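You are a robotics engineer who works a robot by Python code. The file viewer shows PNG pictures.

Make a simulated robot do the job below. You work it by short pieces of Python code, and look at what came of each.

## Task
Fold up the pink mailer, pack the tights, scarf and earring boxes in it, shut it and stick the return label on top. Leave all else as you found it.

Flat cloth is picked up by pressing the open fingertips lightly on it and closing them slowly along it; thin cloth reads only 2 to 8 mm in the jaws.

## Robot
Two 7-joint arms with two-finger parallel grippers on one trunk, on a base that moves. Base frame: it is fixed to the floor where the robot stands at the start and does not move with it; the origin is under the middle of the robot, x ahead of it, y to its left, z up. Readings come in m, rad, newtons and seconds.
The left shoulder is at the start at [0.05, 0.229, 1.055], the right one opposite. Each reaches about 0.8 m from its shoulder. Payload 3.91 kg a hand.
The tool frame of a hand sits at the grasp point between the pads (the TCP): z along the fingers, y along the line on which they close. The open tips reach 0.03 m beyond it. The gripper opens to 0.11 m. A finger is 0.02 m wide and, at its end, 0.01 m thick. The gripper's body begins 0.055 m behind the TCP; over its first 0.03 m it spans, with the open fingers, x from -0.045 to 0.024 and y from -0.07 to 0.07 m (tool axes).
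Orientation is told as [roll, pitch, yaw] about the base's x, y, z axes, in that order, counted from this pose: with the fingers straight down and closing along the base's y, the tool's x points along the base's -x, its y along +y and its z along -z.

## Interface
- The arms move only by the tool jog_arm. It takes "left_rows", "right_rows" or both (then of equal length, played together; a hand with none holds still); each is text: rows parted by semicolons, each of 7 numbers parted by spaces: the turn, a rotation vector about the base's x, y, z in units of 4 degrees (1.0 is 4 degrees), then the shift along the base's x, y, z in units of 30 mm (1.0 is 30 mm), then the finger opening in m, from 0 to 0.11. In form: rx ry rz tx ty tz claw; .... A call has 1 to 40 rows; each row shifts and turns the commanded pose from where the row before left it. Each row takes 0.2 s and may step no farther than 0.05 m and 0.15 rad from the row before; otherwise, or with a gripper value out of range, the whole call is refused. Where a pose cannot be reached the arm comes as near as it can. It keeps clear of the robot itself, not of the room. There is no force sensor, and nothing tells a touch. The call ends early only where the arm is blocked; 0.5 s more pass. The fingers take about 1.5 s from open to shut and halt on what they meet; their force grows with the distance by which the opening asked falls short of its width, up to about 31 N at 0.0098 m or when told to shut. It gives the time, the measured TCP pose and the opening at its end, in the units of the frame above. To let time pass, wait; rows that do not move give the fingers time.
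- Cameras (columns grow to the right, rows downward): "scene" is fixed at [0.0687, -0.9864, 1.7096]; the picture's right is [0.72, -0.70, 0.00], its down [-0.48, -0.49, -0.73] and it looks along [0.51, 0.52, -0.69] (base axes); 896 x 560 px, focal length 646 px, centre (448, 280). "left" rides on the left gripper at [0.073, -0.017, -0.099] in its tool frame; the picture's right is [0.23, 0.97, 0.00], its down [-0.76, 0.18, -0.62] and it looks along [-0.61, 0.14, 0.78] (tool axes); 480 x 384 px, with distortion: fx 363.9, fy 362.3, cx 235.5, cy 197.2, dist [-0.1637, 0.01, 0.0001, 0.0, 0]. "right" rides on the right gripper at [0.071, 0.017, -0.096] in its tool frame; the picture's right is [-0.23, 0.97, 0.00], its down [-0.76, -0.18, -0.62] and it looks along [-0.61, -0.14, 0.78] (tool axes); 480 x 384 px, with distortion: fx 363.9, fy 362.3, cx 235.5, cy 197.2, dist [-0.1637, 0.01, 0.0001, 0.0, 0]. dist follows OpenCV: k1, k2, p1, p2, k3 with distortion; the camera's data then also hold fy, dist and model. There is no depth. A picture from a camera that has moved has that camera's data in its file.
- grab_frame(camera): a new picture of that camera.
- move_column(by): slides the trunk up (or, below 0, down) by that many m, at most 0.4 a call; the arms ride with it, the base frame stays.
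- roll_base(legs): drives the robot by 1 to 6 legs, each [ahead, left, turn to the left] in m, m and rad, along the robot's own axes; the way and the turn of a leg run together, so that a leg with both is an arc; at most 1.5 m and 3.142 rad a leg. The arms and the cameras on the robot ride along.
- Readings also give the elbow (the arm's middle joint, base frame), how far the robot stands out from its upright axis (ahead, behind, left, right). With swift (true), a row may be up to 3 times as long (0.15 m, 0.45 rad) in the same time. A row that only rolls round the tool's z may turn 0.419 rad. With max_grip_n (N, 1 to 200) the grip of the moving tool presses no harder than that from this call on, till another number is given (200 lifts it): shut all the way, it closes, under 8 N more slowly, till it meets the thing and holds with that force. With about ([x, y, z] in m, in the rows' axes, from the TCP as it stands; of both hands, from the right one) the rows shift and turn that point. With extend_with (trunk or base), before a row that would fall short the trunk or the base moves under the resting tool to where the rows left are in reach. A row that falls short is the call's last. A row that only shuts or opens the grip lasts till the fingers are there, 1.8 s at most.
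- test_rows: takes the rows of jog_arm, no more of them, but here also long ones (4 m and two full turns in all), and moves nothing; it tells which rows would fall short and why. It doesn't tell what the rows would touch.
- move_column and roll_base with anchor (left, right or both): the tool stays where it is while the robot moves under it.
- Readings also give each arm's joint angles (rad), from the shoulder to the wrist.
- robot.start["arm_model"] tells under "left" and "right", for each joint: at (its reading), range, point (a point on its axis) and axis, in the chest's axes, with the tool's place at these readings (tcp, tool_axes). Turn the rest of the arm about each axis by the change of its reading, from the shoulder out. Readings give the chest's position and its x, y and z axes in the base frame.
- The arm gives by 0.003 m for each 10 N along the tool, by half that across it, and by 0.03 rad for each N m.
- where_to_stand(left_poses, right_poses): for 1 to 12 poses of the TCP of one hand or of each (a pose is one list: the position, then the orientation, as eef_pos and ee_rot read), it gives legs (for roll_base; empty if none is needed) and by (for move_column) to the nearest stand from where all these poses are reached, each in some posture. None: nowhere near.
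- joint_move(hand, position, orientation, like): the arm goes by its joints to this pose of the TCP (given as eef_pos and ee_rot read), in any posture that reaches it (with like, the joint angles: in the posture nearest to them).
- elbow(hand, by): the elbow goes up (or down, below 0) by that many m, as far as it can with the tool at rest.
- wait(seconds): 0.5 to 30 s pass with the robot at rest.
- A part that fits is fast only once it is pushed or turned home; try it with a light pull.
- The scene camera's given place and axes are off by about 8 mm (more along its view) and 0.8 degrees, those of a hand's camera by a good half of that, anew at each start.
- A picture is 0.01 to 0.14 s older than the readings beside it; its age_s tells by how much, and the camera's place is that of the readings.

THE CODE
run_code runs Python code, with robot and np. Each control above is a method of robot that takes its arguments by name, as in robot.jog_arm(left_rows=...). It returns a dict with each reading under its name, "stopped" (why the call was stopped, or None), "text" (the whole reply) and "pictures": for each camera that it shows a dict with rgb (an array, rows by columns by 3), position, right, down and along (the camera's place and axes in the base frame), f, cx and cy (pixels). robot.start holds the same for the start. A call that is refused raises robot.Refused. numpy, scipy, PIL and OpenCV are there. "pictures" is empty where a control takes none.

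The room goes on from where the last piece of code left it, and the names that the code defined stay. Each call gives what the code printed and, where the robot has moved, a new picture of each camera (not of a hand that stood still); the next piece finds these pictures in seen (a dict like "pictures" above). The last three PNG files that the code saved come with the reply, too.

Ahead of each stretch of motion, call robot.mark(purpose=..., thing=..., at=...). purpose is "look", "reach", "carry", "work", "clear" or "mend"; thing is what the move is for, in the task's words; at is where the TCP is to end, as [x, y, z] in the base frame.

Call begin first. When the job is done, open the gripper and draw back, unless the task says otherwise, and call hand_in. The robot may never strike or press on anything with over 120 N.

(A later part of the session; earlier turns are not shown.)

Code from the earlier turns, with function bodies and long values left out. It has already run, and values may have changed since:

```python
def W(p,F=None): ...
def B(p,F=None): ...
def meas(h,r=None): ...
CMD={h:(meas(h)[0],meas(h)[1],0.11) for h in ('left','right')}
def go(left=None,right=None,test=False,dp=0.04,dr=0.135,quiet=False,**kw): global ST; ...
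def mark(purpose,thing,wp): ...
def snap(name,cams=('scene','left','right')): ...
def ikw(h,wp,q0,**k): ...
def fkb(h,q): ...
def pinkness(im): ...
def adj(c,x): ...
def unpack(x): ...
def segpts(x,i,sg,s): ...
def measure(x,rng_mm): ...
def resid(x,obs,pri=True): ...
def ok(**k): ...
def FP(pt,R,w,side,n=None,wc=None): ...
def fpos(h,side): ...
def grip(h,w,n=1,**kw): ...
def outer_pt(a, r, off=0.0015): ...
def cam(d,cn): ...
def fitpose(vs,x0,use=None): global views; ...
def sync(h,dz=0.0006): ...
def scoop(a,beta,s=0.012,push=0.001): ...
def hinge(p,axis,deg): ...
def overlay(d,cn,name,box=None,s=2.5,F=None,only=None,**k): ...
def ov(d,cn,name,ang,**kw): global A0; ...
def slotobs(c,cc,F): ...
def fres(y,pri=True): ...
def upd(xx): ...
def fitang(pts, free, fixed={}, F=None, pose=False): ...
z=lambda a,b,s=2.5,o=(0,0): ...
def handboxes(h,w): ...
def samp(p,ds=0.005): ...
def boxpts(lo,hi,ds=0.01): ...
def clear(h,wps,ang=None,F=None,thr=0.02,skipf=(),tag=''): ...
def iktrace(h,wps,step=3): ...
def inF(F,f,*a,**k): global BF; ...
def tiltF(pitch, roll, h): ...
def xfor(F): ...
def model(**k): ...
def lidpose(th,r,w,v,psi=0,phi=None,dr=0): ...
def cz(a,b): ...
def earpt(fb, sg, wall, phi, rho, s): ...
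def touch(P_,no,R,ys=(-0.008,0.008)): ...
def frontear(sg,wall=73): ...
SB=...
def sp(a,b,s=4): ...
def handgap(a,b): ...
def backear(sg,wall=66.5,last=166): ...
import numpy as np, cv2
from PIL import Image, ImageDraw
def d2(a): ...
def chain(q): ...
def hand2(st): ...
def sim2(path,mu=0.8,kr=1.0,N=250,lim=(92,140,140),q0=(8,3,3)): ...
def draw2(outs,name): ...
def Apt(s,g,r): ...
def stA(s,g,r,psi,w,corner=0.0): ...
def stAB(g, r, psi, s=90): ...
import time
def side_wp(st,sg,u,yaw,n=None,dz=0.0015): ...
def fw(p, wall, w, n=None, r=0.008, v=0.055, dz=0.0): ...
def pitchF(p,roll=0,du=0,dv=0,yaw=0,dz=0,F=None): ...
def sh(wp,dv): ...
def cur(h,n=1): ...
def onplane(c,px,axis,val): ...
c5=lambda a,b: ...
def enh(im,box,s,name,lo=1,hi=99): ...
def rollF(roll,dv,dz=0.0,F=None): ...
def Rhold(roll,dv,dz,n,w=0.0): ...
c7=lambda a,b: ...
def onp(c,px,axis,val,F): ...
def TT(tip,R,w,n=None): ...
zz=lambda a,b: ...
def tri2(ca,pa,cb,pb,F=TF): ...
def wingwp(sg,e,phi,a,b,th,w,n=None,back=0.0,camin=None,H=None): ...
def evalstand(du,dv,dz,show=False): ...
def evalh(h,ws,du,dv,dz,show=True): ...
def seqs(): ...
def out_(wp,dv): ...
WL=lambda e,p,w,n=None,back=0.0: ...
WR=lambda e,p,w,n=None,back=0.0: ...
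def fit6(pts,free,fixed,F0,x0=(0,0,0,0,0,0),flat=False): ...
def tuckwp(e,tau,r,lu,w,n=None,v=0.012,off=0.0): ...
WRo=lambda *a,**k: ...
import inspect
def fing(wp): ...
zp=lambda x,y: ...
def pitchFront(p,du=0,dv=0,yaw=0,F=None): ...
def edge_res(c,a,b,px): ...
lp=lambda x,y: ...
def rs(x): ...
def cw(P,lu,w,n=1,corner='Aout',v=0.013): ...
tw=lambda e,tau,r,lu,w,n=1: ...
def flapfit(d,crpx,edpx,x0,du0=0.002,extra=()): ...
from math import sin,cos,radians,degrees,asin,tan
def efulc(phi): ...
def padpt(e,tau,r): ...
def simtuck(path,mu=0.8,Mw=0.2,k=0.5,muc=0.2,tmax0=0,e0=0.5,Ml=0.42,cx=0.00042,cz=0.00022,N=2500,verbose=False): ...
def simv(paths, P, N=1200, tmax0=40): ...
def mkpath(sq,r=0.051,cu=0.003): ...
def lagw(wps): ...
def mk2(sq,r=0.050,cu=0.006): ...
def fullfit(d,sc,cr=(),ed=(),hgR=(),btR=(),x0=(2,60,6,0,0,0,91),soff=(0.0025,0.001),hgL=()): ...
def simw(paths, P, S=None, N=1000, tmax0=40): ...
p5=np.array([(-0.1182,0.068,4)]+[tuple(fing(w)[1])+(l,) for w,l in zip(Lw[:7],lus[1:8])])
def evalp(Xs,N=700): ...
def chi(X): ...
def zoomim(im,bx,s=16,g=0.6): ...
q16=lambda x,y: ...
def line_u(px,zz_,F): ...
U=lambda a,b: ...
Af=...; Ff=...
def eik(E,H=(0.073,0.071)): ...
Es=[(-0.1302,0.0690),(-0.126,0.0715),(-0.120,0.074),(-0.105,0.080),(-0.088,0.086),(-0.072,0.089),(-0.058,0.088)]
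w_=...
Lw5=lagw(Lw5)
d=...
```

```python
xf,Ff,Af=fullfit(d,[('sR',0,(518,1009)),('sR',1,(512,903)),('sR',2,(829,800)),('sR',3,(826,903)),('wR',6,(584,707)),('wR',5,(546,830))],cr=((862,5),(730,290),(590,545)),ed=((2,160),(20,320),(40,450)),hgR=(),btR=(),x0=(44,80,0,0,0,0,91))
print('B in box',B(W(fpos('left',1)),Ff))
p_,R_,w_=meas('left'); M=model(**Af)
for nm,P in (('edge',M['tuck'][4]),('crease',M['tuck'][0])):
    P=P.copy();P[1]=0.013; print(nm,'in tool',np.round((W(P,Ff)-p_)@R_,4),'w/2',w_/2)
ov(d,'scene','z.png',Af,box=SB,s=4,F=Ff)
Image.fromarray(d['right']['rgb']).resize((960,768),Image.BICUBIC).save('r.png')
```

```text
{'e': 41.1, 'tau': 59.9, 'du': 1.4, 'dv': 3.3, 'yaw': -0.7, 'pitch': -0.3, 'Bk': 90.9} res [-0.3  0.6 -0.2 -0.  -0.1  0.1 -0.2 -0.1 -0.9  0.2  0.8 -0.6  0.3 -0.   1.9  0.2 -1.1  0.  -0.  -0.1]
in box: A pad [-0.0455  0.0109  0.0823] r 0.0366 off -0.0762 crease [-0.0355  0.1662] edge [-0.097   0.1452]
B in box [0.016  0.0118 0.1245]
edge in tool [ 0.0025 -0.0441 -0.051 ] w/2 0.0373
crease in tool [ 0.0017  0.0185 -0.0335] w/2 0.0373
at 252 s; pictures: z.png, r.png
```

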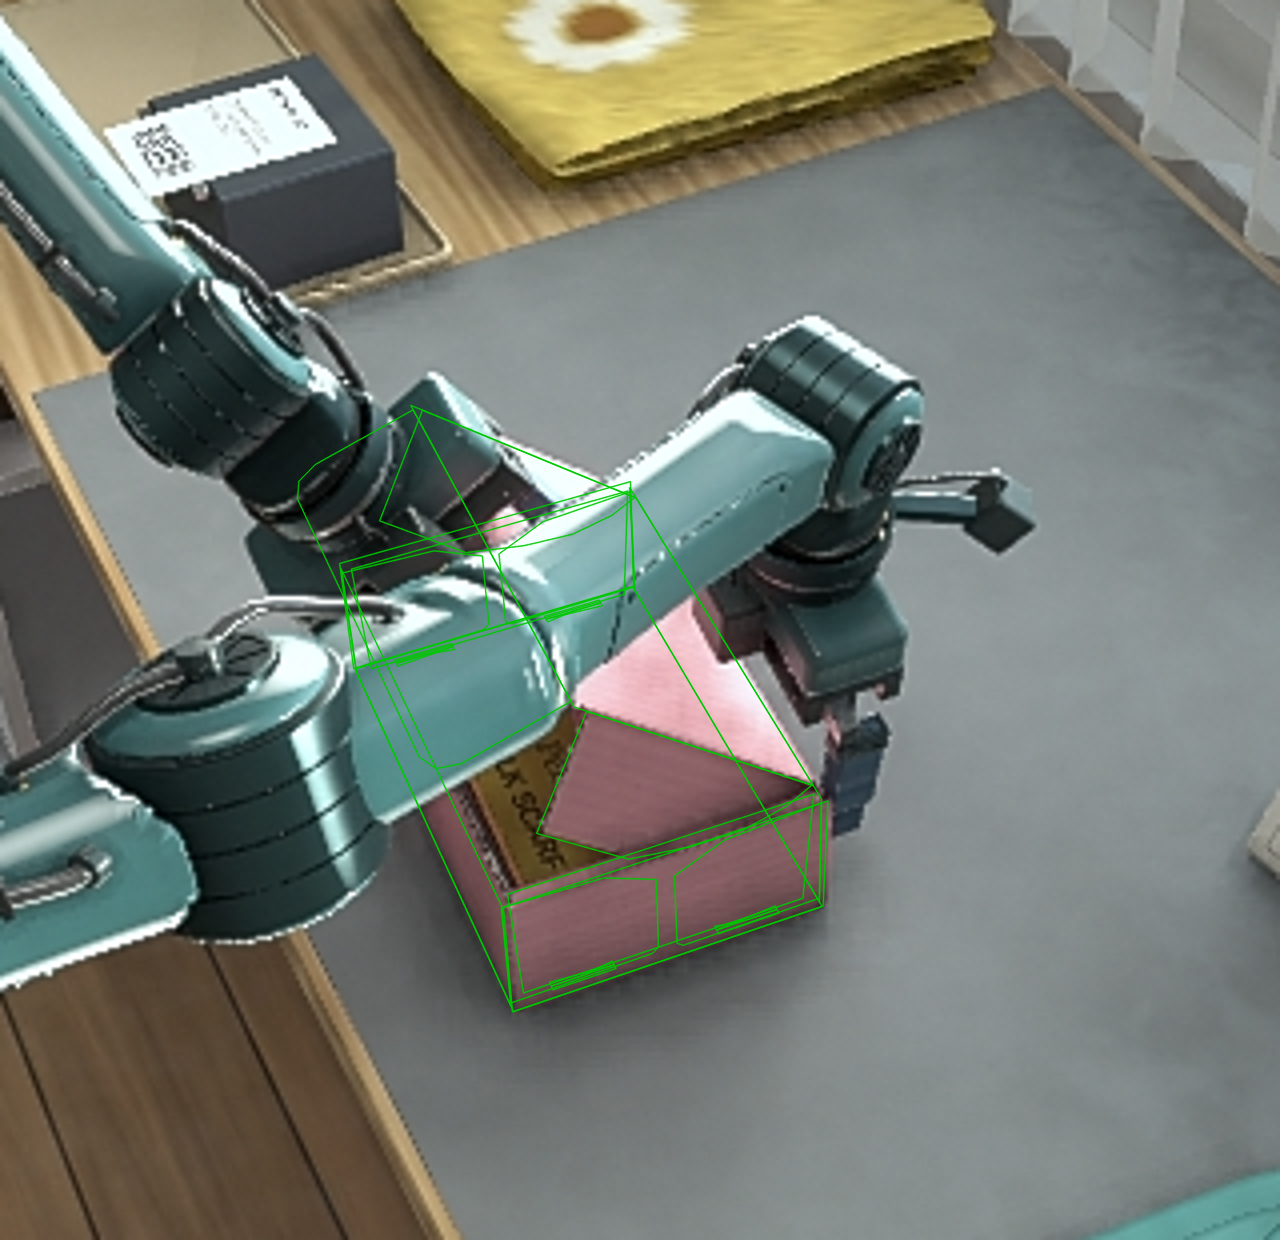

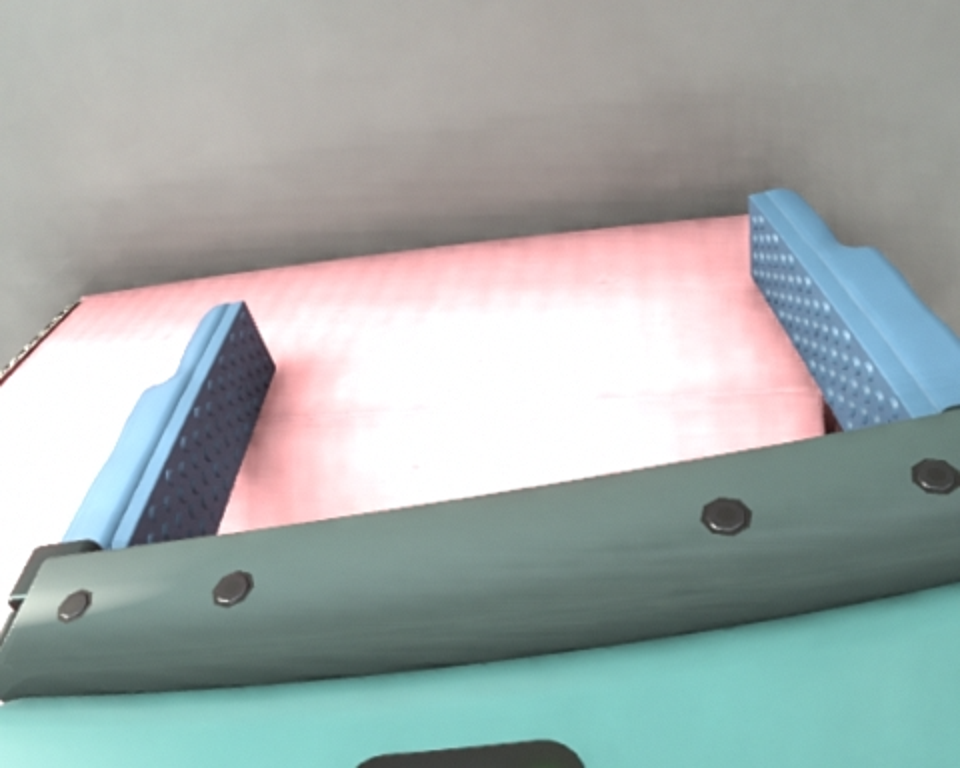

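```python
def sim3(paths,P,S0,N=600,backstop=None):
    # paths (n,m,4): cmd A-pad tip u,z, lu(deg), w ; returns per-waypoint records
    n,m,_=paths.shape; g=lambda k:P[k]
    mu,muc,k,kl,Mw,ca,cl,erest=g('mu'),g('muc'),g('k'),g('kl'),g('Mw'),g('ca'),g('cl'),g('erest')
    b,e,ph,tmax=[np.array(x,float)*np.ones(n) for x in S0]
    l=np.radians(paths[:,:,2]); cen=np.stack([paths[:,:,0]+paths[:,:,3]/2*np.cos(l)+P['ou'][:,None],paths[:,:,1]+paths[:,:,3]/2*np.sin(l)+P['oz'][:,None],l,paths[:,:,3]+P['ow'][:,None]],2)
    hx,hz,th,w=[cen[:,0,i].copy() for i in range(4)]
    kn=8e3; T=np.zeros((7,n)); dq=[np.zeros(n) for _ in range(7)]; ew=e.copy(); out=[]; fw=P['fw']; Ttab=np.zeros(n)
    for j in range(1,m):
        for i in range(N):
            s=min(1,(i+1)/(N*0.85)); c=cen[:,j-1]+(cen[:,j]-cen[:,j-1])*s
            ce,se,cp,sp_,cy,sy=np.cos(e),np.sin(e),np.cos(ph),np.sin(ph),np.cos(th),np.sin(th)
            Hx=0.073+b; Cx,Cz=Hx-0.145*ce,0.071+0.145*se; Ex,Ez=Cx-0.064*cp,Cz-0.064*sp_
            Ax,Az=hx-(w/2+0.001)*cy-0.001*sy,hz-(w/2+0.001)*sy+0.001*cy; Bx,Bz=hx+(w/2+0.001)*cy-0.001*sy,hz+(w/2+0.001)*sy+0.001*cy
            Q=[np.zeros(n) for _ in range(7)]; rec={}
            def contact(id_,px,pz,nx,nz,pen,body,other,mu_):
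                # force (nx,nz)*N acts on card body ('f' flap,'l' lid); reaction on other ('A','B','P' palm,'W' wall)
                Nn=np.maximum(0,kn*pen)
                if body=='f': vx=dq[0]+dq[1]*(Cz-0.071)-dq[2]*(pz-Cz); vz=-dq[1]*(Cx-Hx)+dq[2]*(px-Cx)
                else: vx=dq[0]+dq[1]*(pz-0.071); vz=-dq[1]*(px-Hx)
                sg={'A':-0.5,'B':0.5,'P':0,'W':0}[other]
                if other=='W': vx=vx-dq[0]
                else: vx=vx-(dq[3]-dq[5]*(pz-hz)+sg*dq[6]*cy); vz=vz-(dq[4]+dq[5]*(px-hx)+sg*dq[6]*sy)
                T[id_]=np.clip(T[id_]-kn*(-vx*nz+vz*nx),-mu_*Nn,mu_*Nn); fx=Nn*nx-T[id_]*nz; fz=Nn*nz+T[id_]*nx
                if body=='f': Q[1]+=fx*(Cz-0.071)-fz*(Cx-Hx); Q[2]+=-fx*(pz-Cz)+fz*(px-Cx)
                else: Q[1]+=fx*(pz-0.071)-fz*(px-Hx)
                if other!='W':
                    Q[0]+=fx; Q[3]-=fx; Q[4]-=fz; Q[5]-=-fx*(pz-hz)+fz*(px-hx); Q[6]-=sg*(fx*cy+fz*sy)
                rec[id_]=np.hypot(fx,fz)
            def ps(px,pz,ax,az,tx,tz,L):
                t=np.clip((px-ax)*tx+(pz-az)*tz,0,L); dx,dz=px-ax-t*tx,pz-az-t*tz; dd=np.sqrt(dx*dx+dz*dz)+1e-9; return t,dx/dd,dz/dd,dd
            d_,nx,nz,dd=ps(Ex,Ez,Ax-0.002*cy-0.002*sy,Az-0.002*sy+0.002*cy,-sy,cy,0.09); contact(0,Ex-0.00125*nx,Ez-0.00125*nz,nx,nz,0.00425-dd,'f','A',mu)
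            r_,nx,nz,dd=ps(Ax-0.002*cy-0.002*sy,Az-0.002*sy+0.002*cy,Cx,Cz,-cp,-sp_,0.064); contact(1,Cx-r_*cp+0.00125*nx,Cz-r_*sp_+0.00125*nz,-nx,-nz,(0.00425-dd)*(r_<0.0639),'f','A',mu)
            a_=(Hx-Bx)*ce+(Bz-0.071)*se; gB=(Bx-Hx)*se+(Bz-0.071)*ce-0.00225; contact(2,Bx,Bz,-se,-ce,-gB*(a_<0.147),'l','B',mu)
            Wx=-0.075+b+fw; t,nx,nz,dd=ps(Wx,0.0683,Cx,Cz,-cp,-sp_,0.064); contact(3,Wx,0.0683,-nx,-nz,(0.0035-dd)*(t<0.0639),'f','W',muc)
            t,nx,nz,dd=ps(Ex,Ez,Wx,0.0683,0,-1,0.068); contact(4,Ex,Ez,nx,nz,0.0035-dd,'f','W',muc)
            contact(5,Ex,Ez,sy,-cy,-(Ex-hx)*sy+(Ez-hz)*cy-0.0838,'f','P',mu); contact(6,Cx,Cz,sy,-cy,-(Cx-hx)*sy+(Cz-hz)*cy-0.0838,'l','P',mu)
            ta=e+ph; tmax=np.maximum(tmax,ta); Mt=k*(ta-0.55*(tmax-0.253)); mw=np.clip(60*(ew-e),-Mw,Mw); ew=e+mw/60
            Q[1]+=-Mt+k*kl*(erest-e)+mw; Q[2]-=Mt; fzn=Q[4].copy(); fxn=Q[0].copy()
            if backstop is not None: Q[0]-=np.maximum(0,b-backstop)/0.0004
            tf=0.5*np.maximum(0,2+fzn); Ttab=np.clip(Ttab-kn*dq[0],-tf,tf); Q[0]+=Ttab
            du,dz=c[:,0]-hx,c[:,1]-hz; fy=(du*cy+dz*sy)/ca; fl=(du*sy-dz*cy)/cl
            Q[3]+=fy*cy+fl*sy; Q[4]+=fy*sy-fl*cy; Q[5]+=(c[:,2]-th)*33; Q[6]+=(c[:,3]-w)*3160
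            dq=[Q[0]/6e4,Q[1]/1100,Q[2]/130,Q[3]/4e4,Q[4]/4e4,Q[5]/300,Q[6]/2.5e4]
            b=b+dq[0];e=e+dq[1];ph=ph+dq[2];hx=hx+dq[3];hz=hz+dq[4];th=th+dq[5];w=w+dq[6]
        dE=-(Ex-Ax)*sy+(Ez-Az)*cy+0.001
        out.append(np.stack([np.degrees(e),np.degrees(e+ph),(Ex-b)*1e3,Ez*1e3,dE*1e3,(Ax-b)*1e3,Az*1e3,a_*1e3,rec[0]+rec[1],rec[2],fxn,b*1e3,np.degrees(tmax)],1))
    return np.array(out)
HDR='e tau Eu Ez d Au Az aB FA FB fx b tmax'
def ens(K,seed):
    rng=np.random.default_rng(seed); U=lambda a,b:rng.uniform(a,b,K)
    P=dict(mu=U(0.12,0.6),muc=U(0.15,0.45),k=U(0.45,0.9),kl=U(0.4,1.0),ca=U(0.0004,0.0009),cl=U(0.00025,0.0005),ou=U(-0.0015,0.0015),oz=U(-0.0015,0.0015),ow=U(-0.001,0.001),fw=U(-0.001,0.002))
    mwd=U(2,34); P['Mw']=P['k']*P['kl']*np.radians(mwd); P['erest']=np.radians(14.5+mwd); return P
PE=ens(60,0)
def wp4(w): 
    f=fing(w); y=f[2]-f[1]; return [f[1][0],f[1][1],np.degrees(np.arctan2(y[1],y[0])),w[2]]
pth=np.array([[-0.1378,0.0657,17.5,0.09],[-0.1295,0.0615,20.8,0.09],[-0.1218,0.0643,24.6,0.09],[-0.1134,0.0675,27.4,0.09],[-0.0951,0.0738,30,0.09],[-0.0764,0.08,28,0.09],[-0.0591,0.083,30.2,0.082],[-0.0436,0.0824,34,0.073]])
t0=time.time(); o=sim3(np.repeat(pth[None],60,0),PE,(0,radians(9),radians(22),radians(70.5)),backstop=0.0); print(time.time()-t0); print(HDR)
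print(np.round(np.median(o,1),1)); j=np.argsort(PE['mu']); print([(round(PE['mu'][i],2),round(o[-1,i,1])) for i in j[::3]])
```

```text
5.999971628189087
e tau Eu Ez d Au Az aB FA FB fx b tmax
[[  10.1   31.1 -129.5   73.5   11.4 -130.6   62.2  120.     0.     0.     0.     0.    70.5]
 [  11.9   33.3 -128.5   77.1   13.8 -124.7   64.5  117.9    1.6    0.     1.6    0.4   70.5]
 [  15.5   38.5 -125.8   83.5   18.2 -118.7   67.2  115.6    3.9    0.     3.8    1.4   70.5]
 [  22.8   41.2 -121.4  107.3   40.2 -101.9   72.7  106.3    5.     0.     4.9    2.4   70.5]
 [  30.9   33.1 -114.6  144.5   74.3  -82.    79.1   90.3    3.4    0.     3.4    1.8   70.5]
 [  36.1   39.3 -107.2  154.2   84.1  -67.2   82.1   86.5    6.5    0.     6.9    2.4   70.5]
 [  40.1   53.5  -99.   151.    84.4  -53.8   82.4   84.3   10.4    4.3    9.7    3.1   70.5]]
[(np.float64(0.12), 52), (np.float64(0.14), 53), (np.float64(0.15), 54), (np.float64(0.18), 57), (np.float64(0.23), 54), (np.float64(0.25), 53), (np.float64(0.27), 54), (np.float64(0.29), 53), (np.float64(0.31), 48), (np.float64(0.35), 48), (np.float64(0.38), 56), (np.float64(0.41), 50), (np.float64(0.43), 54), (np.float64(0.44), 50), (np.float64(0.47), 53), (np.float64(0.5), 96), (np.float64(0.51), 96), (np.float64(0.53), 93), (np.float64(0.55), 103), (np.float64(0.57), 104)]
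at 252 s; pictures: none, as the robot has not moved
```

```python
from scipy.optimize import brentq
def pinch(e,ph,w,d,sq=0,bz=0):
    er,p=np.radians([e,ph]); Cc=np.array([0.073-0.145*np.cos(er),0.071+0.145*np.sin(er)]); E=Cc-0.064*np.array([np.cos(p),np.sin(p)])
    def AB(lu):
        l=np.radians(lu); y=np.array([np.cos(l),np.sin(l)]); A=E-0.00125*y+d*np.array([y[1],-y[0]]); return A,A+w*y,y
    f=lambda lu:(AB(lu)[1]-[0.073,0.071])@[np.sin(er),np.cos(er)]-0.00125-bz
    lu=brentq(f,-25,70); A,Bp,y=AB(lu); A=A+sq/2*y
    return [A[0],A[1],lu,w-sq]
def show(o,names=None):
    print(HDR)
    for j in range(len(o)): print(j,np.round(np.median(o[j],0),1).tolist(),'| tau',np.round(np.percentile(o[j,:,1],[0,100])).tolist(),'d',np.round(np.percentile(o[j,:,4],[0,100])).tolist())
PE=ens(80,1); PE['mu']=0.12+(PE['mu']-0.12)*0.75
now=[-0.0436,0.0824,34,0.073]
C={}
for nm,sq,bz in (('a',0.003,-0.001),('b',0.005,-0.002),('c',0.008,-0.003)):
    C[nm]=np.array([pinch(8,23,0.11,0.007,-0.0),pinch(8,23,0.11,0.007,-0.0),pinch(6,34,0.11,0.008,sq*0.6,bz),pinch(5,46,0.11,0.010,sq,bz),pinch(7,57,0.11,0.012,sq,bz),pinch(15,62,0.11,0.012,sq,bz),pinch(24,64,0.11,0.012,sq,bz),pinch(31,67,0.105,0.010,sq,bz),pinch(31,78,0.095,0.008,sq,bz)])
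    C[nm][0,0]-=0.004
print(np.round(C['b'],4))
o=sim3(np.concatenate([np.repeat(p[None],80,0) for p in C.values()]),{q:np.tile(v,3) for q,v in PE.items()},(0,radians(8),radians(23),radians(70.5)),backstop=0.0)
for i,nm in enumerate(C): print(nm,(o[-1,i*80:(i+1)*80,1]>95).mean()); show(o[:,i*80:(i+1)*80])
```

```text
[[-0.133   0.0591 13.9802  0.11  ]
 [-0.129   0.0591 13.9802  0.11  ]
 [-0.1213  0.0429 19.9468  0.107 ]
 [-0.1103  0.0292 26.9055  0.105 ]
 [-0.0986  0.0253 30.5553  0.105 ]
 [-0.0908  0.0417 25.5678  0.105 ]
 [-0.0827  0.0614 17.5888  0.105 ]
 [-0.0731  0.0772 11.4363  0.1   ]
 [-0.0615  0.0756 13.3097  0.09  ]]
a 0.2875
e tau Eu Ez d Au Az aB FA FB fx b tmax
0 [8.3, 31.0, -129.6, 67.2, 7.9, -130.4, 59.9, 96.1, 0.0, 0.7, 0.2, 0.0, 70.5] | tau [31.0, 32.0] d [7.0, 10.0]
1 [6.9, 31.8, -128.9, 61.6, 18.6, -124.6, 44.5, 95.2, 1.9, 4.6, 2.5, 0.2, 70.5] | tau [30.0, 38.0] d [8.0, 23.0]
2 [5.6, 36.9, -126.0, 51.9, 24.9, -115.9, 30.0, 92.6, 4.2, 5.4, 5.1, 0.9, 70.5] | tau [31.0, 49.0] d [9.0, 39.0]
3 [6.5, 45.6, -120.6, 46.5, 26.5, -107.7, 24.4, 87.6, 7.6, 4.5, 7.8, 2.5, 70.5] | tau [30.0, 60.0] d [9.0, 52.0]
4 [13.8, 53.9, -116.6, 63.8, 26.7, -104.6, 40.6, 80.9, 12.2, 7.6, 11.8, 4.2, 70.5] | tau [27.0, 71.0] d [9.0, 67.0]
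5 [23.5, 65.0, -107.8, 86.0, 26.7, -98.1, 61.8, 71.7, 15.6, 13.0, 13.3, 4.4, 70.5] | tau [19.0, 82.0] d [9.0, 84.0]
6 [32.6, 76.4, -95.7, 104.5, 26.7, -87.7, 79.4, 67.0, 18.1, 18.3, 12.4, 4.2, 76.3] | tau [25.0, 92.0] d [9.0, 84.0]
7 [36.1, 89.9, -82.7, 103.9, 26.7, -73.8, 78.8, 64.0, 18.4, 25.1, 8.8, 3.9, 89.9] | tau [40.0, 103.0] d [9.0, 85.0]
b 0.525
e tau Eu Ez d Au Az aB FA FB fx b tmax
0 [8.3, 31.0, -129.6, 67.2, 7.9, -130.4, 59.9, 96.1, 0.0, 0.7, 0.2, 0.0, 70.5] | tau [31.0, 32.0] d [7.0, 10.0]
1 [6.3, 33.5, -128.1, 57.5, 13.9, -125.0, 44.5, 95.8, 3.7, 5.5, 3.5, 0.4, 70.5] | tau [30.0, 38.0] d [7.0, 22.0]
2 [4.5, 41.4, -122.6, 43.4, 15.6, -116.9, 30.1, 94.4, 5.9, 5.9, 6.8, 1.6, 70.5] | tau [33.0, 48.0] d [7.0, 36.0]
3 [5.4, 50.7, -115.9, 38.0, 15.8, -108.7, 24.5, 89.2, 9.0, 4.9, 9.4, 3.1, 70.5] | tau [30.0, 60.0] d [7.0, 51.0]
4 [12.5, 59.8, -111.9, 54.8, 15.8, -105.1, 40.8, 82.0, 13.1, 8.5, 12.8, 4.6, 70.5] | tau [25.0, 71.0] d [7.0, 67.0]
5 [22.2, 70.6, -103.8, 76.6, 15.8, -98.1, 62.0, 72.2, 16.0, 13.9, 14.2, 4.7, 70.6] | tau [19.0, 83.0] d [7.0, 84.0]
6 [30.5, 82.4, -90.6, 94.3, 15.6, -87.0, 79.5, 66.5, 17.4, 19.2, 11.4, 4.4, 82.4] | tau [26.0, 93.0] d [-5.0, 85.0]
7 [33.3, 95.3, -78.3, 93.3, 15.4, -73.0, 78.8, 63.2, 17.5, 24.0, 8.4, 4.2, 95.3] | tau [41.0, 105.0] d [-16.0, 85.0]
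c 0.6375
e tau Eu Ez d Au Az aB FA FB fx b tmax
0 [8.3, 31.0, -129.6, 67.2, 7.9, -130.4, 59.9, 96.1, 0.0, 0.7, 0.2, 0.0, 70.5] | tau [31.0, 32.0] d [7.0, 10.0]
1 [6.0, 35.1, -127.1, 54.9, 11.4, -125.0, 44.8, 96.3, 6.6, 7.8, 4.2, 0.4, 70.5] | tau [32.0, 38.0] d [7.0, 18.0]
2 [4.1, 43.5, -121.0, 40.5, 11.6, -117.2, 30.6, 96.1, 9.0, 8.6, 8.2, 1.9, 70.5] | tau [36.0, 48.0] d [7.0, 30.0]
3 [4.6, 52.2, -114.5, 34.9, 11.8, -109.7, 25.1, 91.8, 11.1, 8.0, 11.6, 3.8, 70.5] | tau [32.0, 59.0] d [7.0, 46.0]
4 [11.8, 62.0, -109.8, 51.3, 11.7, -105.4, 41.4, 84.3, 15.4, 12.0, 14.7, 5.1, 70.5] | tau [26.0, 71.0] d [7.0, 63.0]
5 [21.2, 73.5, -101.3, 72.7, 11.6, -97.9, 62.7, 73.8, 17.7, 17.2, 14.8, 5.1, 73.5] | tau [14.0, 83.0] d [-14.0, 84.0]
6 [29.1, 84.7, -90.0, 88.2, 9.8, -85.9, 80.1, 66.6, 17.3, 21.7, 11.2, 4.8, 85.0] | tau [21.0, 95.0] d [-34.0, 85.0]
7 [31.2, 96.9, -77.2, 86.8, 9.0, -73.1, 79.6, 64.2, 16.7, 24.7, 9.4, 4.6, 96.9] | tau [36.0, 107.0] d [-35.0, 85.0]
at 252 s; pictures: none, as the robot has not moved
```

```python
def sim4(paths,P,S0,N=500,backstop=0.0):
    # paths (n,m,4): cmd tip-centre u,z, lu(deg), w
    n,m,_=paths.shape; mu,muc,k,kl,Mw,ca,cl,erest,fw=[P[q] for q in ('mu','muc','k','kl','Mw','ca','cl','erest','fw')]
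    b,e,ph,tmax=[np.array(x,float)*np.ones(n) for x in S0]
    cen=np.stack([paths[:,:,0]+P['ou'][:,None],paths[:,:,1]+P['oz'][:,None],np.radians(paths[:,:,2]),paths[:,:,3]+P['ow'][:,None]],2)
    hx,hz,th,w=[cen[:,0,i].copy() for i in range(4)]
    kn=7e3; T=np.zeros((14,n)); dq=[np.zeros(n) for _ in range(7)]; ew=e.copy(); out=[]; Ttab=np.zeros(n); RR=0.002; Fm=np.zeros(n)
    def ps(px,pz,ax,az,tx,tz,L):
        t=np.clip((px-ax)*tx+(pz-az)*tz,0,L); dx,dz=px-ax-t*tx,pz-az-t*tz; dd=np.sqrt(dx*dx+dz*dz)+1e-9; return t,dx/dd,dz/dd,dd
    for j in range(1,m):
        for i in range(N):
            s=min(1,(i+1)/(N*0.85)); c=cen[:,j-1]+(cen[:,j]-cen[:,j-1])*s
            ce,se,cp,sp_,cy,sy=np.cos(e),np.sin(e),np.cos(ph),np.sin(ph),np.cos(th),np.sin(th)
            Hx=0.073+b; Cx,Cz=Hx-0.145*ce,0.071+0.145*se; Ex,Ez=Cx-0.064*cp,Cz-0.064*sp_
            pt=lambda y:(hx+y*cy-RR*sy,hz+y*sy+RR*cy)
            Ap,Ao,Bp,Bo=pt(-w/2-RR),pt(-w/2-0.009+RR),pt(w/2+RR),pt(w/2+0.009-RR)
            Q=[np.zeros(n) for _ in range(7)]; FF={'A':0,'B':0,'P':0,'W':0}
            def contact(id_,px,pz,nx,nz,pen,body,other,mu_):
                Nn=np.maximum(0,kn*pen)
                if not Nn.any(): T[id_]=0; return
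                if body=='f': vx=dq[0]+dq[1]*(Cz-0.071)-dq[2]*(pz-Cz); vz=-dq[1]*(Cx-Hx)+dq[2]*(px-Cx)
                else: vx=dq[0]+dq[1]*(pz-0.071); vz=-dq[1]*(px-Hx)
                sg={'A':-0.5,'B':0.5,'P':0,'W':0}[other]
                if other=='W': vx=vx-dq[0]
                else: vx=vx-(dq[3]-dq[5]*(pz-hz)+sg*dq[6]*cy); vz=vz-(dq[4]+dq[5]*(px-hx)+sg*dq[6]*sy)
                T[id_]=np.clip(T[id_]-kn*(-vx*nz+vz*nx),-mu_*Nn,mu_*Nn); fx=Nn*nx-T[id_]*nz; fz=Nn*nz+T[id_]*nx
                if body=='f': Q[1]+=fx*(Cz-0.071)-fz*(Cx-Hx); Q[2]+=-fx*(pz-Cz)+fz*(px-Cx)
                else: Q[1]+=fx*(pz-0.071)-fz*(px-Hx)
                if other!='W': Q[0]+=fx; Q[3]-=fx; Q[4]-=fz; Q[5]-=-fx*(pz-hz)+fz*(px-hx); Q[6]-=sg*(fx*cy+fz*sy)
                FF[other]=FF[other]+Nn
            r0=RR+0.00125
            d_,nx,nz,dd=ps(Ex,Ez,*Ap,-sy,cy,0.09); contact(0,Ex-0.00125*nx,Ez-0.00125*nz,nx,nz,r0-dd,'f','A',mu)
            t,nx,nz,dd=ps(Ex,Ez,*Ap,-cy,-sy,0.005); contact(1,Ex-0.00125*nx,Ez-0.00125*nz,nx,nz,(r0-dd)*(t>0),'f','A',mu)
            rr=[]
            for id_,(p_,o_) in enumerate(((Ap,'A'),(Ao,'A'),(Bp,'B'),(Bo,'B'))):
                r_,nx,nz,dd=ps(*p_,Cx,Cz,-cp,-sp_,0.064); contact(2+id_,Cx-r_*cp+0.00125*nx,Cz-r_*sp_+0.00125*nz,-nx,-nz,(r0-dd)*(r_<0.0639),'f',o_,mu); rr.append((r_,dd))
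            a_,nx,nz,dd=ps(*Bp,Hx,0.071,-ce,se,0.145); contact(6,Bp[0]-RR*nx,Bp[1]-RR*nz,-nx,-nz,(r0-dd)*(a_<0.1449),'l','B',mu); gl=dd-r0
            t,nx,nz,dd=ps(Cx,Cz,*Bp,-sy,cy,0.09); contact(7,Cx,Cz,nx,nz,(r0-dd)*(t>0),'l','B',mu)
            Wx=-0.075+b+fw; t,nx,nz,dd=ps(Wx,0.0693,Cx,Cz,-cp,-sp_,0.064); contact(8,Wx,0.0693,-nx,-nz,(0.0028-dd)*(t<0.0639),'f','W',muc)
            t,nx,nz,dd=ps(Ex,Ez,Wx,0.0693,0,-1,0.068); contact(9,Ex,Ez,nx,nz,0.0028-dd,'f','W',muc)
            contact(10,Ex,Ez,sy,-cy,-(Ex-hx)*sy+(Ez-hz)*cy-0.0838,'f','P',mu); contact(11,Cx,Cz,sy,-cy,-(Cx-hx)*sy+(Cz-hz)*cy-0.0838,'l','P',mu)
            ta=e+ph; tmax=np.maximum(tmax,ta); Mt=k*(ta-0.55*(tmax-0.253)); mw=np.clip(60*(ew-e),-Mw,Mw); ew=e+mw/60
            Q[1]+=-Mt+k*kl*(erest-e)+mw+np.maximum(0,-0.02-e)*200; Q[2]-=Mt; fzn=Q[4].copy(); fxn=Q[0].copy()
            if backstop is not None: Q[0]-=np.maximum(0,b-backstop)/0.0004
            tf=0.5*np.maximum(0,2+fzn); Ttab=np.clip(Ttab-kn*dq[0],-tf,tf); Q[0]+=Ttab
            du,dz=c[:,0]-hx,c[:,1]-hz; fy=(du*cy+dz*sy)/ca; fl=(du*sy-dz*cy)/cl
            Q[3]+=fy*cy+fl*sy; Q[4]+=fy*sy-fl*cy; Q[5]+=(c[:,2]-th)*33; Q[6]+=(c[:,3]-w)*3160
            dq=[Q[0]/4e4,Q[1]/800,Q[2]/90,Q[3]/3e4,Q[4]/3e4,Q[5]/200,Q[6]/2e4]
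            b=b+dq[0];e=e+dq[1];ph=ph+dq[2];hx=hx+dq[3];hz=hz+dq[4];th=th+dq[5];w=w+dq[6]
        dE=-(Ex-hx)*sy+(Ez-hz)*cy; Z=np.zeros(n)
        gw=np.min([ps(*p_,Wx,0.0693,0,-1,0.068)[3] for p_ in (Ap,Ao,Bp)],0)-r0
        out.append(np.stack([np.degrees(e),np.degrees(e+ph),(Ex-b)*1e3,Ez*1e3,dE*1e3,rr[0][0]*1e3,rr[2][0]*1e3,gl*1e3,gw*1e3,FF['A']+Z,FF['B']+Z,FF['W']+Z,fxn,b*1e3,np.degrees(tmax)],1))
    return np.array(out)
HDR='e tau Eu Ez d rA rB Bgap wallgap FA FB FW fx b tmax'
def show(o):
    print(HDR)
    for j in range(len(o)): print(j+1,np.round(np.median(o[j],0)).astype(int).tolist(),'| e',np.round(np.percentile(o[j,:,0],[0,100])).astype(int).tolist(),'tau',np.round(np.percentile(o[j,:,1],[0,100])).astype(int).tolist(),'d',np.round(np.percentile(o[j,:,4],[0,100])).astype(int).tolist())
def facept(e,tau,r):
    er,p=np.radians([e,tau-e]); return np.array([0.073-0.145*np.cos(er)-r*np.cos(p)-0.00125*np.sin(p),0.071+0.145*np.sin(er)-r*np.sin(p)+0.00125*np.cos(p)])
def at(P_,lu,w,corner,cu=0,cz=0):
    l=np.radians(lu); k={'Ao':w/2+0.008,'Ap':w/2,'Bp':-w/2,'Bo':-w/2-0.008}[corner]; return [P_[0]+k*np.cos(l)+cu,P_[1]+k*np.sin(l)+cz,lu,w]
def fork(e,tau,dl,w,cu=0,cz=0): return at(facept(e,tau,0.065-w/np.cos(np.radians(dl))),tau-e+dl,w,'Bp',cu,cz)
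now=[-0.0127,0.1031,34,0.0735]
F1=[now,at((-0.068,0.118),34,0.0735,'Ap'),at((-0.092,0.148),34,0.0735,'Ap'),at((-0.097,0.149),34,0.048,'Ap'),fork(36,33,37,0.022)]
F2=[fork(35,50,32,0.022,0.002,-0.001),fork(35,68,27,0.022,0.004,-0.002),fork(35,84,22,0.022,0.006,-0.001),fork(35,98,18,0.022,0.007,0),fork(35,110,10,0.022,0.008,0)]
pth=np.array(F1+F2); print(np.round(pth,4))
PE=ens(100,2); PE['mu']=0.05+(PE['mu']-0.12)*0.9
t0=time.time(); o=sim4(np.repeat(pth[None],100,0),PE,(0,radians(40.5),radians(15),radians(70.5)),N=900); print(time.time()-t0); show(o)
```

```text
[[-0.0127  0.1031 34.      0.0735]
 [-0.0375  0.1386 34.      0.0735]
 [-0.0615  0.1686 34.      0.0735]
 [-0.0771  0.1624 34.      0.048 ]
 [-0.0908  0.1533 34.      0.022 ]
 [-0.0893  0.1362 47.      0.022 ]
 [-0.0818  0.1217 60.      0.022 ]
 [-0.0714  0.1124 71.      0.022 ]
 [-0.0606  0.1066 81.      0.022 ]
 [-0.051   0.1023 85.      0.022 ]]
6.9694952964782715
e tau Eu Ez d rA rB Bgap wallgap FA FB FW fx b tmax
1 [38, 32, -106, 165, 60, 23, 0, 21, 43, 1, 0, 0, -1, 0, 70] | e [29, 40] tau [30, 38] d [45, 67]
2 [37, 32, -107, 162, 21, 48, 0, 33, 76, 1, 0, 0, -1, 0, 70] | e [31, 40] tau [26, 38] d [15, 31]
3 [36, 33, -108, 159, 16, 52, 10, 22, 79, 1, 0, 0, -1, -1, 70] | e [32, 40] tau [26, 38] d [12, 30]
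4 [35, 33, -110, 156, 14, 53, 32, 30, 78, 0, 0, 0, -1, -1, 70] | e [31, 38] tau [28, 38] d [10, 25]
5 [31, 35, -115, 140, 24, 46, 28, 25, 58, 0, 0, 0, 0, -1, 70] | e [27, 33] tau [30, 40] d [20, 33]
6 [26, 33, -121, 125, 37, 33, 18, 15, 38, 0, 2, 0, 1, -1, 70] | e [24, 27] tau [30, 36] d [34, 50]
7 [22, 31, -125, 114, 52, 18, 5, 3, 25, 0, 2, 0, 0, -1, 70] | e [20, 23] tau [30, 33] d [49, 68]
8 [19, 34, -126, 102, 65, 5, 0, 1, 20, 1, 1, 0, 0, -1, 70] | e [18, 21] tau [32, 37] d [62, 79]
9 [17, 36, -126, 94, 76, 0, 0, 4, 24, 1, 1, 0, 0, -1, 70] | e [16, 19] tau [32, 40] d [72, 84]
at 252 s; pictures: none, as the robot has not moved
```

```python
def cen(p): return [at(q[:2],q[2],q[3],'Ap') for q in p]
PE=ens(1200,3); rng=np.random.default_rng(9); PE['mu']=rng.uniform(0.03,0.6,1200); PE['kl']=rng.uniform(0.3,1.1,1200); mwd=rng.uniform(2,34,1200); PE['Mw']=PE['k']*PE['kl']*np.radians(mwd); PE['erest']=np.radians(14.5+mwd); PE['ou']*=0.6; PE['oz']*=0.6
rep=lambda p,n:np.repeat(np.array(p,float)[None],n,0)
t0=time.time()
o8=sim4(rep(cen([(-0.1061,0.0962,23,.076),(-0.1115,0.0930,23,.076),(-0.1050,0.0778,25,.076),(-0.0892,0.0662,29,.076),(-0.0712,0.0606,35,.076)]),1200),PE,(0,radians(13.8),radians(17.5),radians(70.5)),N=900)
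o10=sim4(rep(cen([[-0.1378,0.0657,17.5,0.09],[-0.1295,0.0615,20.8,0.09],[-0.1134,0.0675,27.4,0.09],[-0.0951,0.0738,30,0.09],[-0.0764,0.08,28,0.09],[-0.0591,0.083,30.2,0.082],[-0.0436,0.0824,34,0.073]]),1200),PE,(0,radians(9),radians(22),radians(70.5)),N=600)
o5=sim4(rep(cen([tuple(q)+(0.076,) for q in p5]),1200),PE,(-0.0,radians(1),radians(13),radians(40)),N=500)
print(time.time()-t0)
g8=(o8[-1,:,0]<4)&(o8[-1,:,5]<26); g10=o10[-1,:,1]<70; g5=(o5[-1,:,0]<4.5)&(abs(o5[-1,:,1]-63)<5)&(abs(o5[-1,:,5]-41)<3)
print(g8.mean(),g10.mean(),g5.mean(),(g8&g10).mean(),(g8&g10&g5).mean())
for nm,g in (('8&10',g8&g10),('all',g8&g10&g5)):
    if g.any():
        print(nm); 
        for q in ('mu','muc','k','kl','ca','cl'): print(' ',q,np.round(np.percentile(PE[q][g],[5,25,50,75,95]),4))
        print('  mwd',np.round(np.percentile(mwd[g],[5,25,50,75,95])))
show(o5[-2:]); show(o8[-1:,g8])
```

```text
27.529295682907104
0.8158333333333333 0.8683333333333333 0.09916666666666667 0.7441666666666666 0.04083333333333333
8&10
  mu [0.0561 0.1441 0.2504 0.3735 0.4935]
  muc [0.1631 0.2197 0.3006 0.3796 0.438 ]
  k [0.4737 0.5719 0.6742 0.7855 0.8765]
  kl [0.3427 0.4843 0.652  0.8247 1.0364]
  ca [0.0004 0.0005 0.0006 0.0008 0.0009]
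  cl [0.0003 0.0003 0.0004 0.0004 0.0005]
  mwd [ 4.  9. 16. 24. 31.]
all
  mu [0.2689 0.3556 0.4455 0.4896 0.5149]
  muc [0.1534 0.1715 0.2014 0.2378 0.3086]
  k [0.5336 0.6479 0.7126 0.7591 0.834 ]
  kl [0.3752 0.5551 0.6667 0.9112 1.0509]
  ca [0.0005 0.0006 0.0008 0.0008 0.0009]
  cl [0.0003 0.0003 0.0004 0.0005 0.0005]
  mwd [ 3.  9. 13. 21. 27.]
e tau Eu Ez d rA rB Bgap wallgap FA FB FW fx b tmax
1 [0, 63, -101, 15, -6, 41, 0, 20, 14, 11, 0, 7, 12, 4, 63] | e [-2, 4] tau [54, 74] d [-10, -3]
2 [0, 60, -104, 16, -7, 32, 0, 28, 12, 13, 0, 3, 13, 4, 63] | e [-2, 7] tau [48, 80] d [-13, -3]
e tau Eu Ez d rA rB Bgap wallgap FA FB FW fx b tmax
1 [1, 48, -116, 27, -10, 17, 0, 32, 7, 14, 0, 10, 13, 3, 70] | e [0, 3] tau [39, 59] d [-15, -4]
at 252 s; pictures: none, as the robot has not moved
```

```python
def ens2(K,seed,mu=(0.22,0.52)):
    P=ens(K,seed); rng=np.random.default_rng(seed+100); P['mu']=mu[0]+(mu[1]-mu[0])*(np.arange(K)+0.5)/K; P['kl']=rng.uniform(0.4,1.05,K); mwd=rng.uniform(3,30,K)
    P['k']=rng.uniform(0.5,0.85,K); P['ca']=rng.uniform(0.0005,0.0009,K); P['Mw']=P['k']*P['kl']*np.radians(mwd); P['erest']=np.radians(14.5+mwd); P['ou']*=0.8; P['oz']*=0.8; return P
K=20; PE=ens2(K,4)
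base=[(8,23,0.11,0.008),(6,35,0.11,0.009),(5,48,0.11,0.010),(7,58,0.11,0.010),(15,62,0.11,0.010),(24,65,0.11,0.010),(31,69,0.10,0.009),(31.5,80,0.088,0.008)]
X0=np.array(cen([pinch(*b_,sq,bz) for b_,sq,bz in zip(base,(0,0.005,0.007,0.007,0.006,0.005,0.003,0.002),(0,-0.002,-0.002,-0.002,-0.001,0,0,0))]))
X0[:,0]+=[-0.003,0.001,0.004,0.006,0.008,0.009,0.010,0.010]
Sst=(0,radians(8),radians(23),radians(70.5))
def run(Xs,P,N=350,S=Sst):
    n=len(Xs); Kk=len(P['mu']); o=sim4(np.repeat(Xs,Kk,0),{q:np.tile(v,n) for q,v in P.items()},S,N=N); return o.reshape(o.shape[0],n,Kk,-1)
m0=X0.copy(); sd_=np.tile([0.002,0.002,1.5,0.002],(len(X0),1)); sd_[0]=[0,0.001,0.5,0]; rng=np.random.default_rng(1); t0=time.time()
def costS(o):
    d=o[...,4]; c=np.minimum(((o[-1,...,2]+64)/4)**2,15)+np.minimum(((o[-1,...,3]-84)/4)**2,15)+np.minimum(((d[-1]-8)/4)**2,15)
    c+=np.minimum(np.maximum(0,3-d)/1.0,10).max(0)+np.minimum(np.maximum(0,2-o[...,8]),10).max(0)+np.maximum(o[...,9],o[...,10]).max(0)/5+np.minimum(o[...,11].max(0)/5,5)
    return c.mean(1)
for it in range(9):
    z_=rng.standard_normal((70,)+m0.shape); z_=0.6*z_+0.8*np.cumsum(z_,1)/np.sqrt(np.arange(1,len(m0)+1))[None,:,None]
    Xs=m0+sd_*z_; Xs[0]=m0; Xs[:,:,3]=np.minimum(Xs[:,:,3],0.11); o=run(Xs,PE); cost=costS(o)
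    el=np.argsort(cost)[:10]; m0=Xs[el].mean(0); sd_=0.7*sd_+0.3*Xs[el].std(0); print(it,np.round(cost[[0,el[0]]],1),round(time.time()-t0))
PT=ens2(100,11,mu=(0.15,0.55)); o=run(m0[None],PT,N=700)[:,0]; show(o); print(np.round(m0,4).tolist())
print([(round(float(PT['mu'][i]),2),int(o[-1,i,1]),int(o[-1,i,4])) for i in range(0,100,4)])
```

```text
0 [14.7  4.8] 10
1 [4.9 3.9] 19
2 [3.8 3.4] 29
3 [3.6 3.5] 37
4 [3.4 3. ] 44
5 [3.1 3.1] 50
6 [3. 3.] 58
7 [2.9 2.9] 67
8 [2.8 2.8] 74
e tau Eu Ez d rA rB Bgap wallgap FA FB FW fx b tmax
1 [6, 36, -127, 56, 5, 64, 0, -1, 50, 9, 10, 0, 10, 2, 70] | e [5, 8] tau [33, 41] d [3, 6]
2 [6, 52, -115, 40, 6, 64, 0, -1, 38, 9, 7, 0, 10, 3, 70] | e [4, 8] tau [48, 59] d [3, 11]
3 [6, 60, -108, 33, 6, 64, 0, -1, 30, 10, 8, 0, 11, 3, 70] | e [3, 8] tau [55, 68] d [3, 14]
4 [14, 74, -99, 51, 7, 64, 0, 0, 21, 10, 0, 0, 10, 4, 74] | e [13, 16] tau [65, 81] d [5, 16]
5 [24, 87, -89, 73, 7, 64, 0, 1, 12, 10, 0, 0, 10, 4, 87] | e [22, 27] tau [77, 92] d [5, 20]
6 [29, 96, -79, 83, 7, 64, 5, 0, 6, 10, 0, 0, 10, 4, 96] | e [28, 34] tau [86, 101] d [5, 21]
7 [31, 110, -63, 82, 7, 64, 28, 0, 6, 11, 3, 0, 10, 4, 110] | e [29, 37] tau [103, 115] d [6, 22]
[[-0.0785, 0.0745, 11.8279, 0.11], [-0.0652, 0.0642, 15.2951, 0.1054], [-0.0547, 0.0564, 23.978, 0.1061], [-0.0476, 0.0531, 27.2079, 0.1059], [-0.0369, 0.0694, 24.834, 0.1054], [-0.0234, 0.083, 17.1136, 0.1072], [-0.0171, 0.0898, 14.88, 0.0985], [-0.0069, 0.0878, 15.7107, 0.087]]
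[(0.15, 112, 19), (0.17, 104, 18), (0.18, 107, 15), (0.2, 108, 13), (0.22, 107, 14), (0.23, 110, 7), (0.25, 114, 8), (0.26, 112, 6), (0.28, 108, 7), (0.3, 111, 6), (0.31, 112, 6), (0.33, 110, 6), (0.34, 111, 6), (0.36, 113, 7), (0.38, 110, 7), (0.39, 111, 6), (0.41, 109, 7), (0.42, 107, 7), (0.44, 110, 6), (0.46, 107, 6), (0.47, 109, 6), (0.49, 110, 5), (0.5, 111, 7), (0.52, 110, 7), (0.54, 109, 5)]
at 252 s; pictures: none, as the robot has not moved
```

```python
def lidpt(e,a,g=0): 
    er=np.radians(e); return np.array([0.073-a*np.cos(er)+(0.00125+g)*np.sin(er),0.071+a*np.sin(er)+(0.00125+g)*np.cos(er)])
XS=m0.copy()
TR=[now,at(lidpt(36,0.083),29,0.086,'Bp'),at(lidpt(27,0.089),23,0.098,'Bp'),at(lidpt(17,0.094),17,0.11,'Bp'),at(lidpt(8,0.0975),13,0.11,'Bp')]
print(np.round(TR,4),np.round(XS[0],4))
o=run(np.array(TR+[list(x) for x in XS[1:]])[None],PT,N=600,S=(0,radians(40.5),radians(15),radians(70.5)))[:,0]; show(o)
# insertion from the last state
Ap_=lambda x:np.array([x[0]-x[3]/2*np.cos(np.radians(x[2])),x[1]-x[3]/2*np.sin(np.radians(x[2]))])
print('A cmd at end',Ap_(XS[-1]))
INS=[at((-0.052,0.0745),10,0.087,'Ap'),at((-0.056,0.0745),5,0.087,'Ap'),at((-0.066,0.076),2,0.087,'Ap'),at((-0.082,0.078),0,0.087,'Ap'),at((-0.10,0.074),-1,0.087,'Ap')]
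o=run(np.array([list(x) for x in XS]+INS)[None],PT,N=600)[:,0]; show(o[6:])
for c_ in (2,3,8,10): print(HDR.split()[c_],np.round(np.percentile(o[6:,:,c_],[0,50,100],axis=1).T).tolist())
```

```text
[[-0.0127  0.1031 34.      0.0735]
 [-0.031   0.1    29.      0.086 ]
 [-0.0508  0.0934 23.      0.098 ]
 [-0.0691  0.0836 17.      0.11  ]
 [-0.077   0.0734 13.      0.11  ]] [-0.0785  0.0745 11.8279  0.11  ]
e tau Eu Ez d rA rB Bgap wallgap FA FB FW fx b tmax
1 [34, 34, -112, 150, 84, 22, 0, 5, 5, 1, 0, 0, -1, -1, 70] | e [30, 35] tau [30, 40] d [79, 84]
2 [30, 31, -116, 142, 76, 34, 0, 3, 9, 1, 0, 0, -1, -13, 70] | e [25, 34] tau [29, 36] d [58, 84]
3 [25, 29, -122, 128, 64, 46, 0, -1, 23, 0, 4, 0, -2, -22, 70] | e [20, 32] tau [27, 31] d [44, 84]
4 [14, 28, -130, 90, 32, 49, 0, -1, 30, 0, 6, 0, -3, -23, 70] | e [10, 22] tau [27, 29] d [19, 58]
5 [8, 30, -130, 69, 26, 39, 0, -1, 19, 0, 5, 0, 1, -22, 70] | e [5, 17] tau [29, 30] d [15, 54]
6 [8, 31, -130, 68, 49, 33, 0, 0, 6, 0, 3, 0, 0, -22, 70] | e [5, 17] tau [31, 31] d [37, 78]
7 [8, 31, -130, 68, 60, 28, 0, 0, -1, 0, 3, 0, 0, -22, 70] | e [5, 17] tau [31, 35] d [47, 84]
8 [10, 31, -129, 73, 51, 13, 0, 13, 2, 0, 0, 0, 0, -22, 70] | e [7, 17] tau [31, 31] d [40, 79]
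9 [11, 31, -129, 78, 32, 0, 0, 22, 12, 0, 0, 0, 0, -22, 70] | e [8, 17] tau [31, 31] d [21, 56]
10 [12, 31, -129, 80, 25, 0, 0, 26, 23, 0, 0, 0, 0, -22, 70] | e [9, 17] tau [31, 31] d [15, 46]
11 [13, 31, -129, 83, 34, 0, 0, 24, 38, 0, 0, 0, 0, -22, 70] | e [10, 17] tau [31, 31] d [25, 52]
A cmd at end [-0.0487  0.076 ]
e tau Eu Ez d rA rB Bgap wallgap FA FB FW fx b tmax
1 [31, 110, -64, 82, 7, 64, 28, 0, 6, 11, 3, 0, 10, 4, 110] | e [29, 36] tau [104, 115] d [5, 19]
2 [31, 109, -65, 83, 6, 64, 31, -3, 7, 13, 19, 0, 9, 4, 110] | e [29, 38] tau [97, 115] d [3, 33]
3 [30, 105, -69, 81, 7, 64, 37, 10, 4, 11, 0, 0, 10, 4, 110] | e [17, 40] tau [91, 113] d [-27, 39]
4 [30, 98, -77, 83, 7, 64, 31, 17, 7, 8, 0, 0, 8, 4, 110] | e [10, 40] tau [86, 103] d [-43, 39]
5 [28, 85, -89, 85, 7, 64, 19, 23, 17, 6, 0, 0, 6, 3, 110] | e [4, 40] tau [72, 98] d [-59, 50]
6 [23, 70, -103, 82, 8, 64, 9, 28, 29, 3, 0, 0, 3, 2, 110] | e [0, 37] tau [57, 94] d [-67, 61]
Eu [[-69.0, -64.0, -58.0], [-75.0, -65.0, -57.0], [-78.0, -69.0, -61.0], [-83.0, -77.0, -71.0], [-93.0, -89.0, -71.0], [-107.0, -103.0, -71.0]]
Ez [[79.0, 82.0, 95.0], [78.0, 83.0, 105.0], [49.0, 81.0, 114.0], [33.0, 83.0, 116.0], [18.0, 85.0, 128.0], [6.0, 82.0, 136.0]]
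wallgap [[3.0, 6.0, 12.0], [1.0, 7.0, 13.0], [2.0, 4.0, 10.0], [5.0, 7.0, 10.0], [10.0, 17.0, 21.0], [19.0, 29.0, 33.0]]
FB [[0.0, 3.0, 12.0], [0.0, 19.0, 23.0], [0.0, 0.0, 18.0], [0.0, 0.0, 17.0], [0.0, 0.0, 10.0], [0.0, 0.0, 9.0]]
at 252 s; pictures: none, as the robot has not moved
```

```python
src=inspect.getsource(sim4)
old_="a_,nx,nz,dd=ps(*Bp,Hx,0.071,-ce,se,0.145); contact(6,Bp[0]-RR*nx,Bp[1]-RR*nz,-nx,-nz,(r0-dd)*(a_<0.1449),'l','B',mu); gl=dd-r0"
assert old_ in src
SRC4=src.replace(old_,"a_=(Hx-Bp[0])*ce+(Bp[1]-0.071)*se; dd=(Bp[0]-Hx)*se+(Bp[1]-0.071)*ce; contact(6,Bp[0]-RR*se,Bp[1]-RR*ce,-se,-ce,1.5*(r0-dd)*(a_<0.1449),'l','B',mu); gl=dd-r0").replace('kn=7e3','kn=9e3')
exec(SRC4)
TR=[now,at(lidpt(41,0.105,0.006),30,0.088,'Bp'),at(lidpt(35,0.108),26,0.10,'Bp'),at(lidpt(26,0.104),21,0.11,'Bp'),at(lidpt(17,0.100),17,0.11,'Bp'),at(lidpt(8,0.0975),12.5,0.11,'Bp')]
PT=ens2(100,11,mu=(0.15,0.55)); PT['k']=PT['k']*0.85; PT['Mw']*=0.85
o=run(np.array(TR+[list(x) for x in XS[1:]])[None],PT,N=700,S=(0,radians(40.5),radians(15),radians(70.5)))[:,0]; show(o); print('b',np.round(np.percentile(o[:,:,13],[0,50,100],axis=1).T).tolist())
INS=[at((-0.050,0.0735),10,0.087,'Ap'),at((-0.051,0.072),5,0.087,'Ap'),at((-0.054,0.072),0,0.087,'Ap'),at((-0.066,0.075),-2,0.087,'Ap'),at((-0.082,0.078),-2,0.087,'Ap'),at((-0.10,0.075),-2,0.087,'Ap')]
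o=run(np.array([list(x) for x in XS]+INS)[None],PT,N=700)[:,0]; show(o[6:])
for c_ in (2,3,8,10,13): print(HDR.split()[c_],np.round(np.percentile(o[6:,:,c_],[0,25,50,75,100],axis=1).T).astype(int).tolist())
```

```text
e tau Eu Ez d rA rB Bgap wallgap FA FB FW fx b tmax
1 [34, 32, -111, 154, 64, 29, 0, 21, 28, 1, 0, 0, -1, -2, 70] | e [32, 38] tau [30, 36] d [58, 77]
2 [29, 31, -118, 139, 57, 39, 0, 20, 24, 1, 0, 0, -1, -15, 70] | e [24, 36] tau [29, 36] d [37, 77]
3 [26, 32, -120, 129, 57, 47, 0, 12, 23, 1, 0, 0, -1, -26, 70] | e [18, 34] tau [29, 37] d [29, 77]
4 [24, 31, -123, 123, 56, 51, 0, 0, 26, 0, 2, 0, -1, -26, 70] | e [16, 33] tau [29, 35] d [28, 81]
5 [14, 28, -130, 89, 30, 48, 0, 0, 29, 0, 5, 0, 0, -26, 70] | e [10, 23] tau [27, 29] d [16, 61]
6 [8, 30, -130, 69, 28, 35, 0, 0, 15, 0, 5, 0, 1, -26, 70] | e [5, 18] tau [29, 30] d [15, 60]
7 [8, 31, -129, 68, 51, 30, 0, 0, 2, 0, 3, 0, 0, -26, 70] | e [5, 18] tau [31, 32] d [37, 84]
8 [8, 31, -129, 68, 62, 25, 0, 0, 1, 0, 2, 0, 0, -26, 70] | e [5, 18] tau [31, 41] d [48, 84]
9 [10, 31, -129, 73, 54, 10, 0, 13, 5, 0, 0, 0, 0, -26, 70] | e [7, 18] tau [31, 32] d [40, 84]
10 [11, 31, -129, 78, 34, 0, 0, 23, 15, 0, 0, 0, 0, -26, 70] | e [8, 18] tau [31, 31] d [23, 61]
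11 [12, 31, -129, 81, 26, 0, 0, 27, 26, 0, 0, 0, 0, -26, 70] | e [9, 18] tau [31, 31] d [16, 51]
12 [13, 31, -129, 83, 35, 0, 0, 25, 42, 0, 0, 0, 0, -26, 70] | e [10, 18] tau [31, 31] d [26, 58]
b [[-14.0, -2.0, 0.0], [-33.0, -15.0, -3.0], [-42.0, -26.0, -11.0], [-42.0, -26.0, -13.0], [-41.0, -26.0, -13.0], [-41.0, -26.0, -13.0], [-41.0, -26.0, -13.0], [-41.0, -26.0, -13.0], [-41.0, -26.0, -13.0], [-41.0, -26.0, -13.0], [-41.0, -26.0, -13.0], [-41.0, -26.0, -13.0]]
e tau Eu Ez d rA rB Bgap wallgap FA FB FW fx b tmax
1 [31, 112, -61, 82, 7, 64, 31, 0, 7, 10, 2, 0, 9, 4, 112] | e [4, 35] tau [31, 116] d [-4, 16]
2 [31, 113, -60, 82, 5, 64, 36, -1, 9, 12, 20, 0, 6, 3, 114] | e [5, 35] tau [31, 119] d [-4, 13]
3 [22, 112, -61, 61, -15, 47, 35, -2, 7, 13, 22, 0, 8, 4, 115] | e [7, 28] tau [31, 119] d [-30, -4]
4 [15, 106, -67, 45, -33, 29, 25, -2, 7, 18, 29, 0, 9, 4, 115] | e [5, 21] tau [30, 118] d [-54, -13]
5 [9, 97, -72, 29, -50, 12, 10, -1, 8, 10, 19, 5, 0, 3, 115] | e [0, 17] tau [30, 104] d [-68, -26]
6 [5, 94, -72, 19, -61, 1, 3, 0, 12, 0, 5, 7, -2, 0, 115] | e [0, 13] tau [29, 99] d [-70, -19]
7 [2, 91, -72, 11, -65, 0, 0, 0, 25, 0, 5, 8, -2, 0, 115] | e [-1, 9] tau [22, 96] d [-70, -9]
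Eu [[-128, -62, -61, -60, -56], [-129, -61, -60, -58, -54], [-129, -63, -61, -59, -53], [-130, -70, -67, -62, -52], [-129, -73, -72, -71, -68], [-130, -73, -72, -72, -71], [-133, -73, -72, -72, -71]]
Ez [[50, 81, 82, 83, 93], [57, 81, 82, 84, 92], [43, 56, 61, 63, 76], [20, 41, 45, 48, 61], [8, 23, 29, 35, 53], [6, 15, 19, 21, 62], [4, 9, 11, 13, 69]]
wallgap [[4, 6, 7, 8, 18], [6, 8, 9, 10, 16], [3, 6, 7, 9, 15], [3, 6, 7, 9, 14], [5, 7, 8, 10, 13], [9, 11, 12, 13, 14], [7, 24, 25, 26, 28]]
FB [[0, 0, 2, 4, 10], [0, 18, 20, 22, 26], [0, 20, 22, 23, 29], [8, 26, 29, 32, 38], [1, 14, 19, 25, 33], [0, 3, 5, 7, 19], [0, 2, 5, 7, 17]]
b [[0, 3, 4, 4, 4], [0, 3, 3, 4, 4], [0, 3, 4, 4, 5], [0, 3, 4, 4, 5], [0, 3, 3, 3, 4], [-10, 0, 0, 1, 1], [-23, 0, 0, 1, 1]]
at 252 s; pictures: none, as the robot has not moved
```

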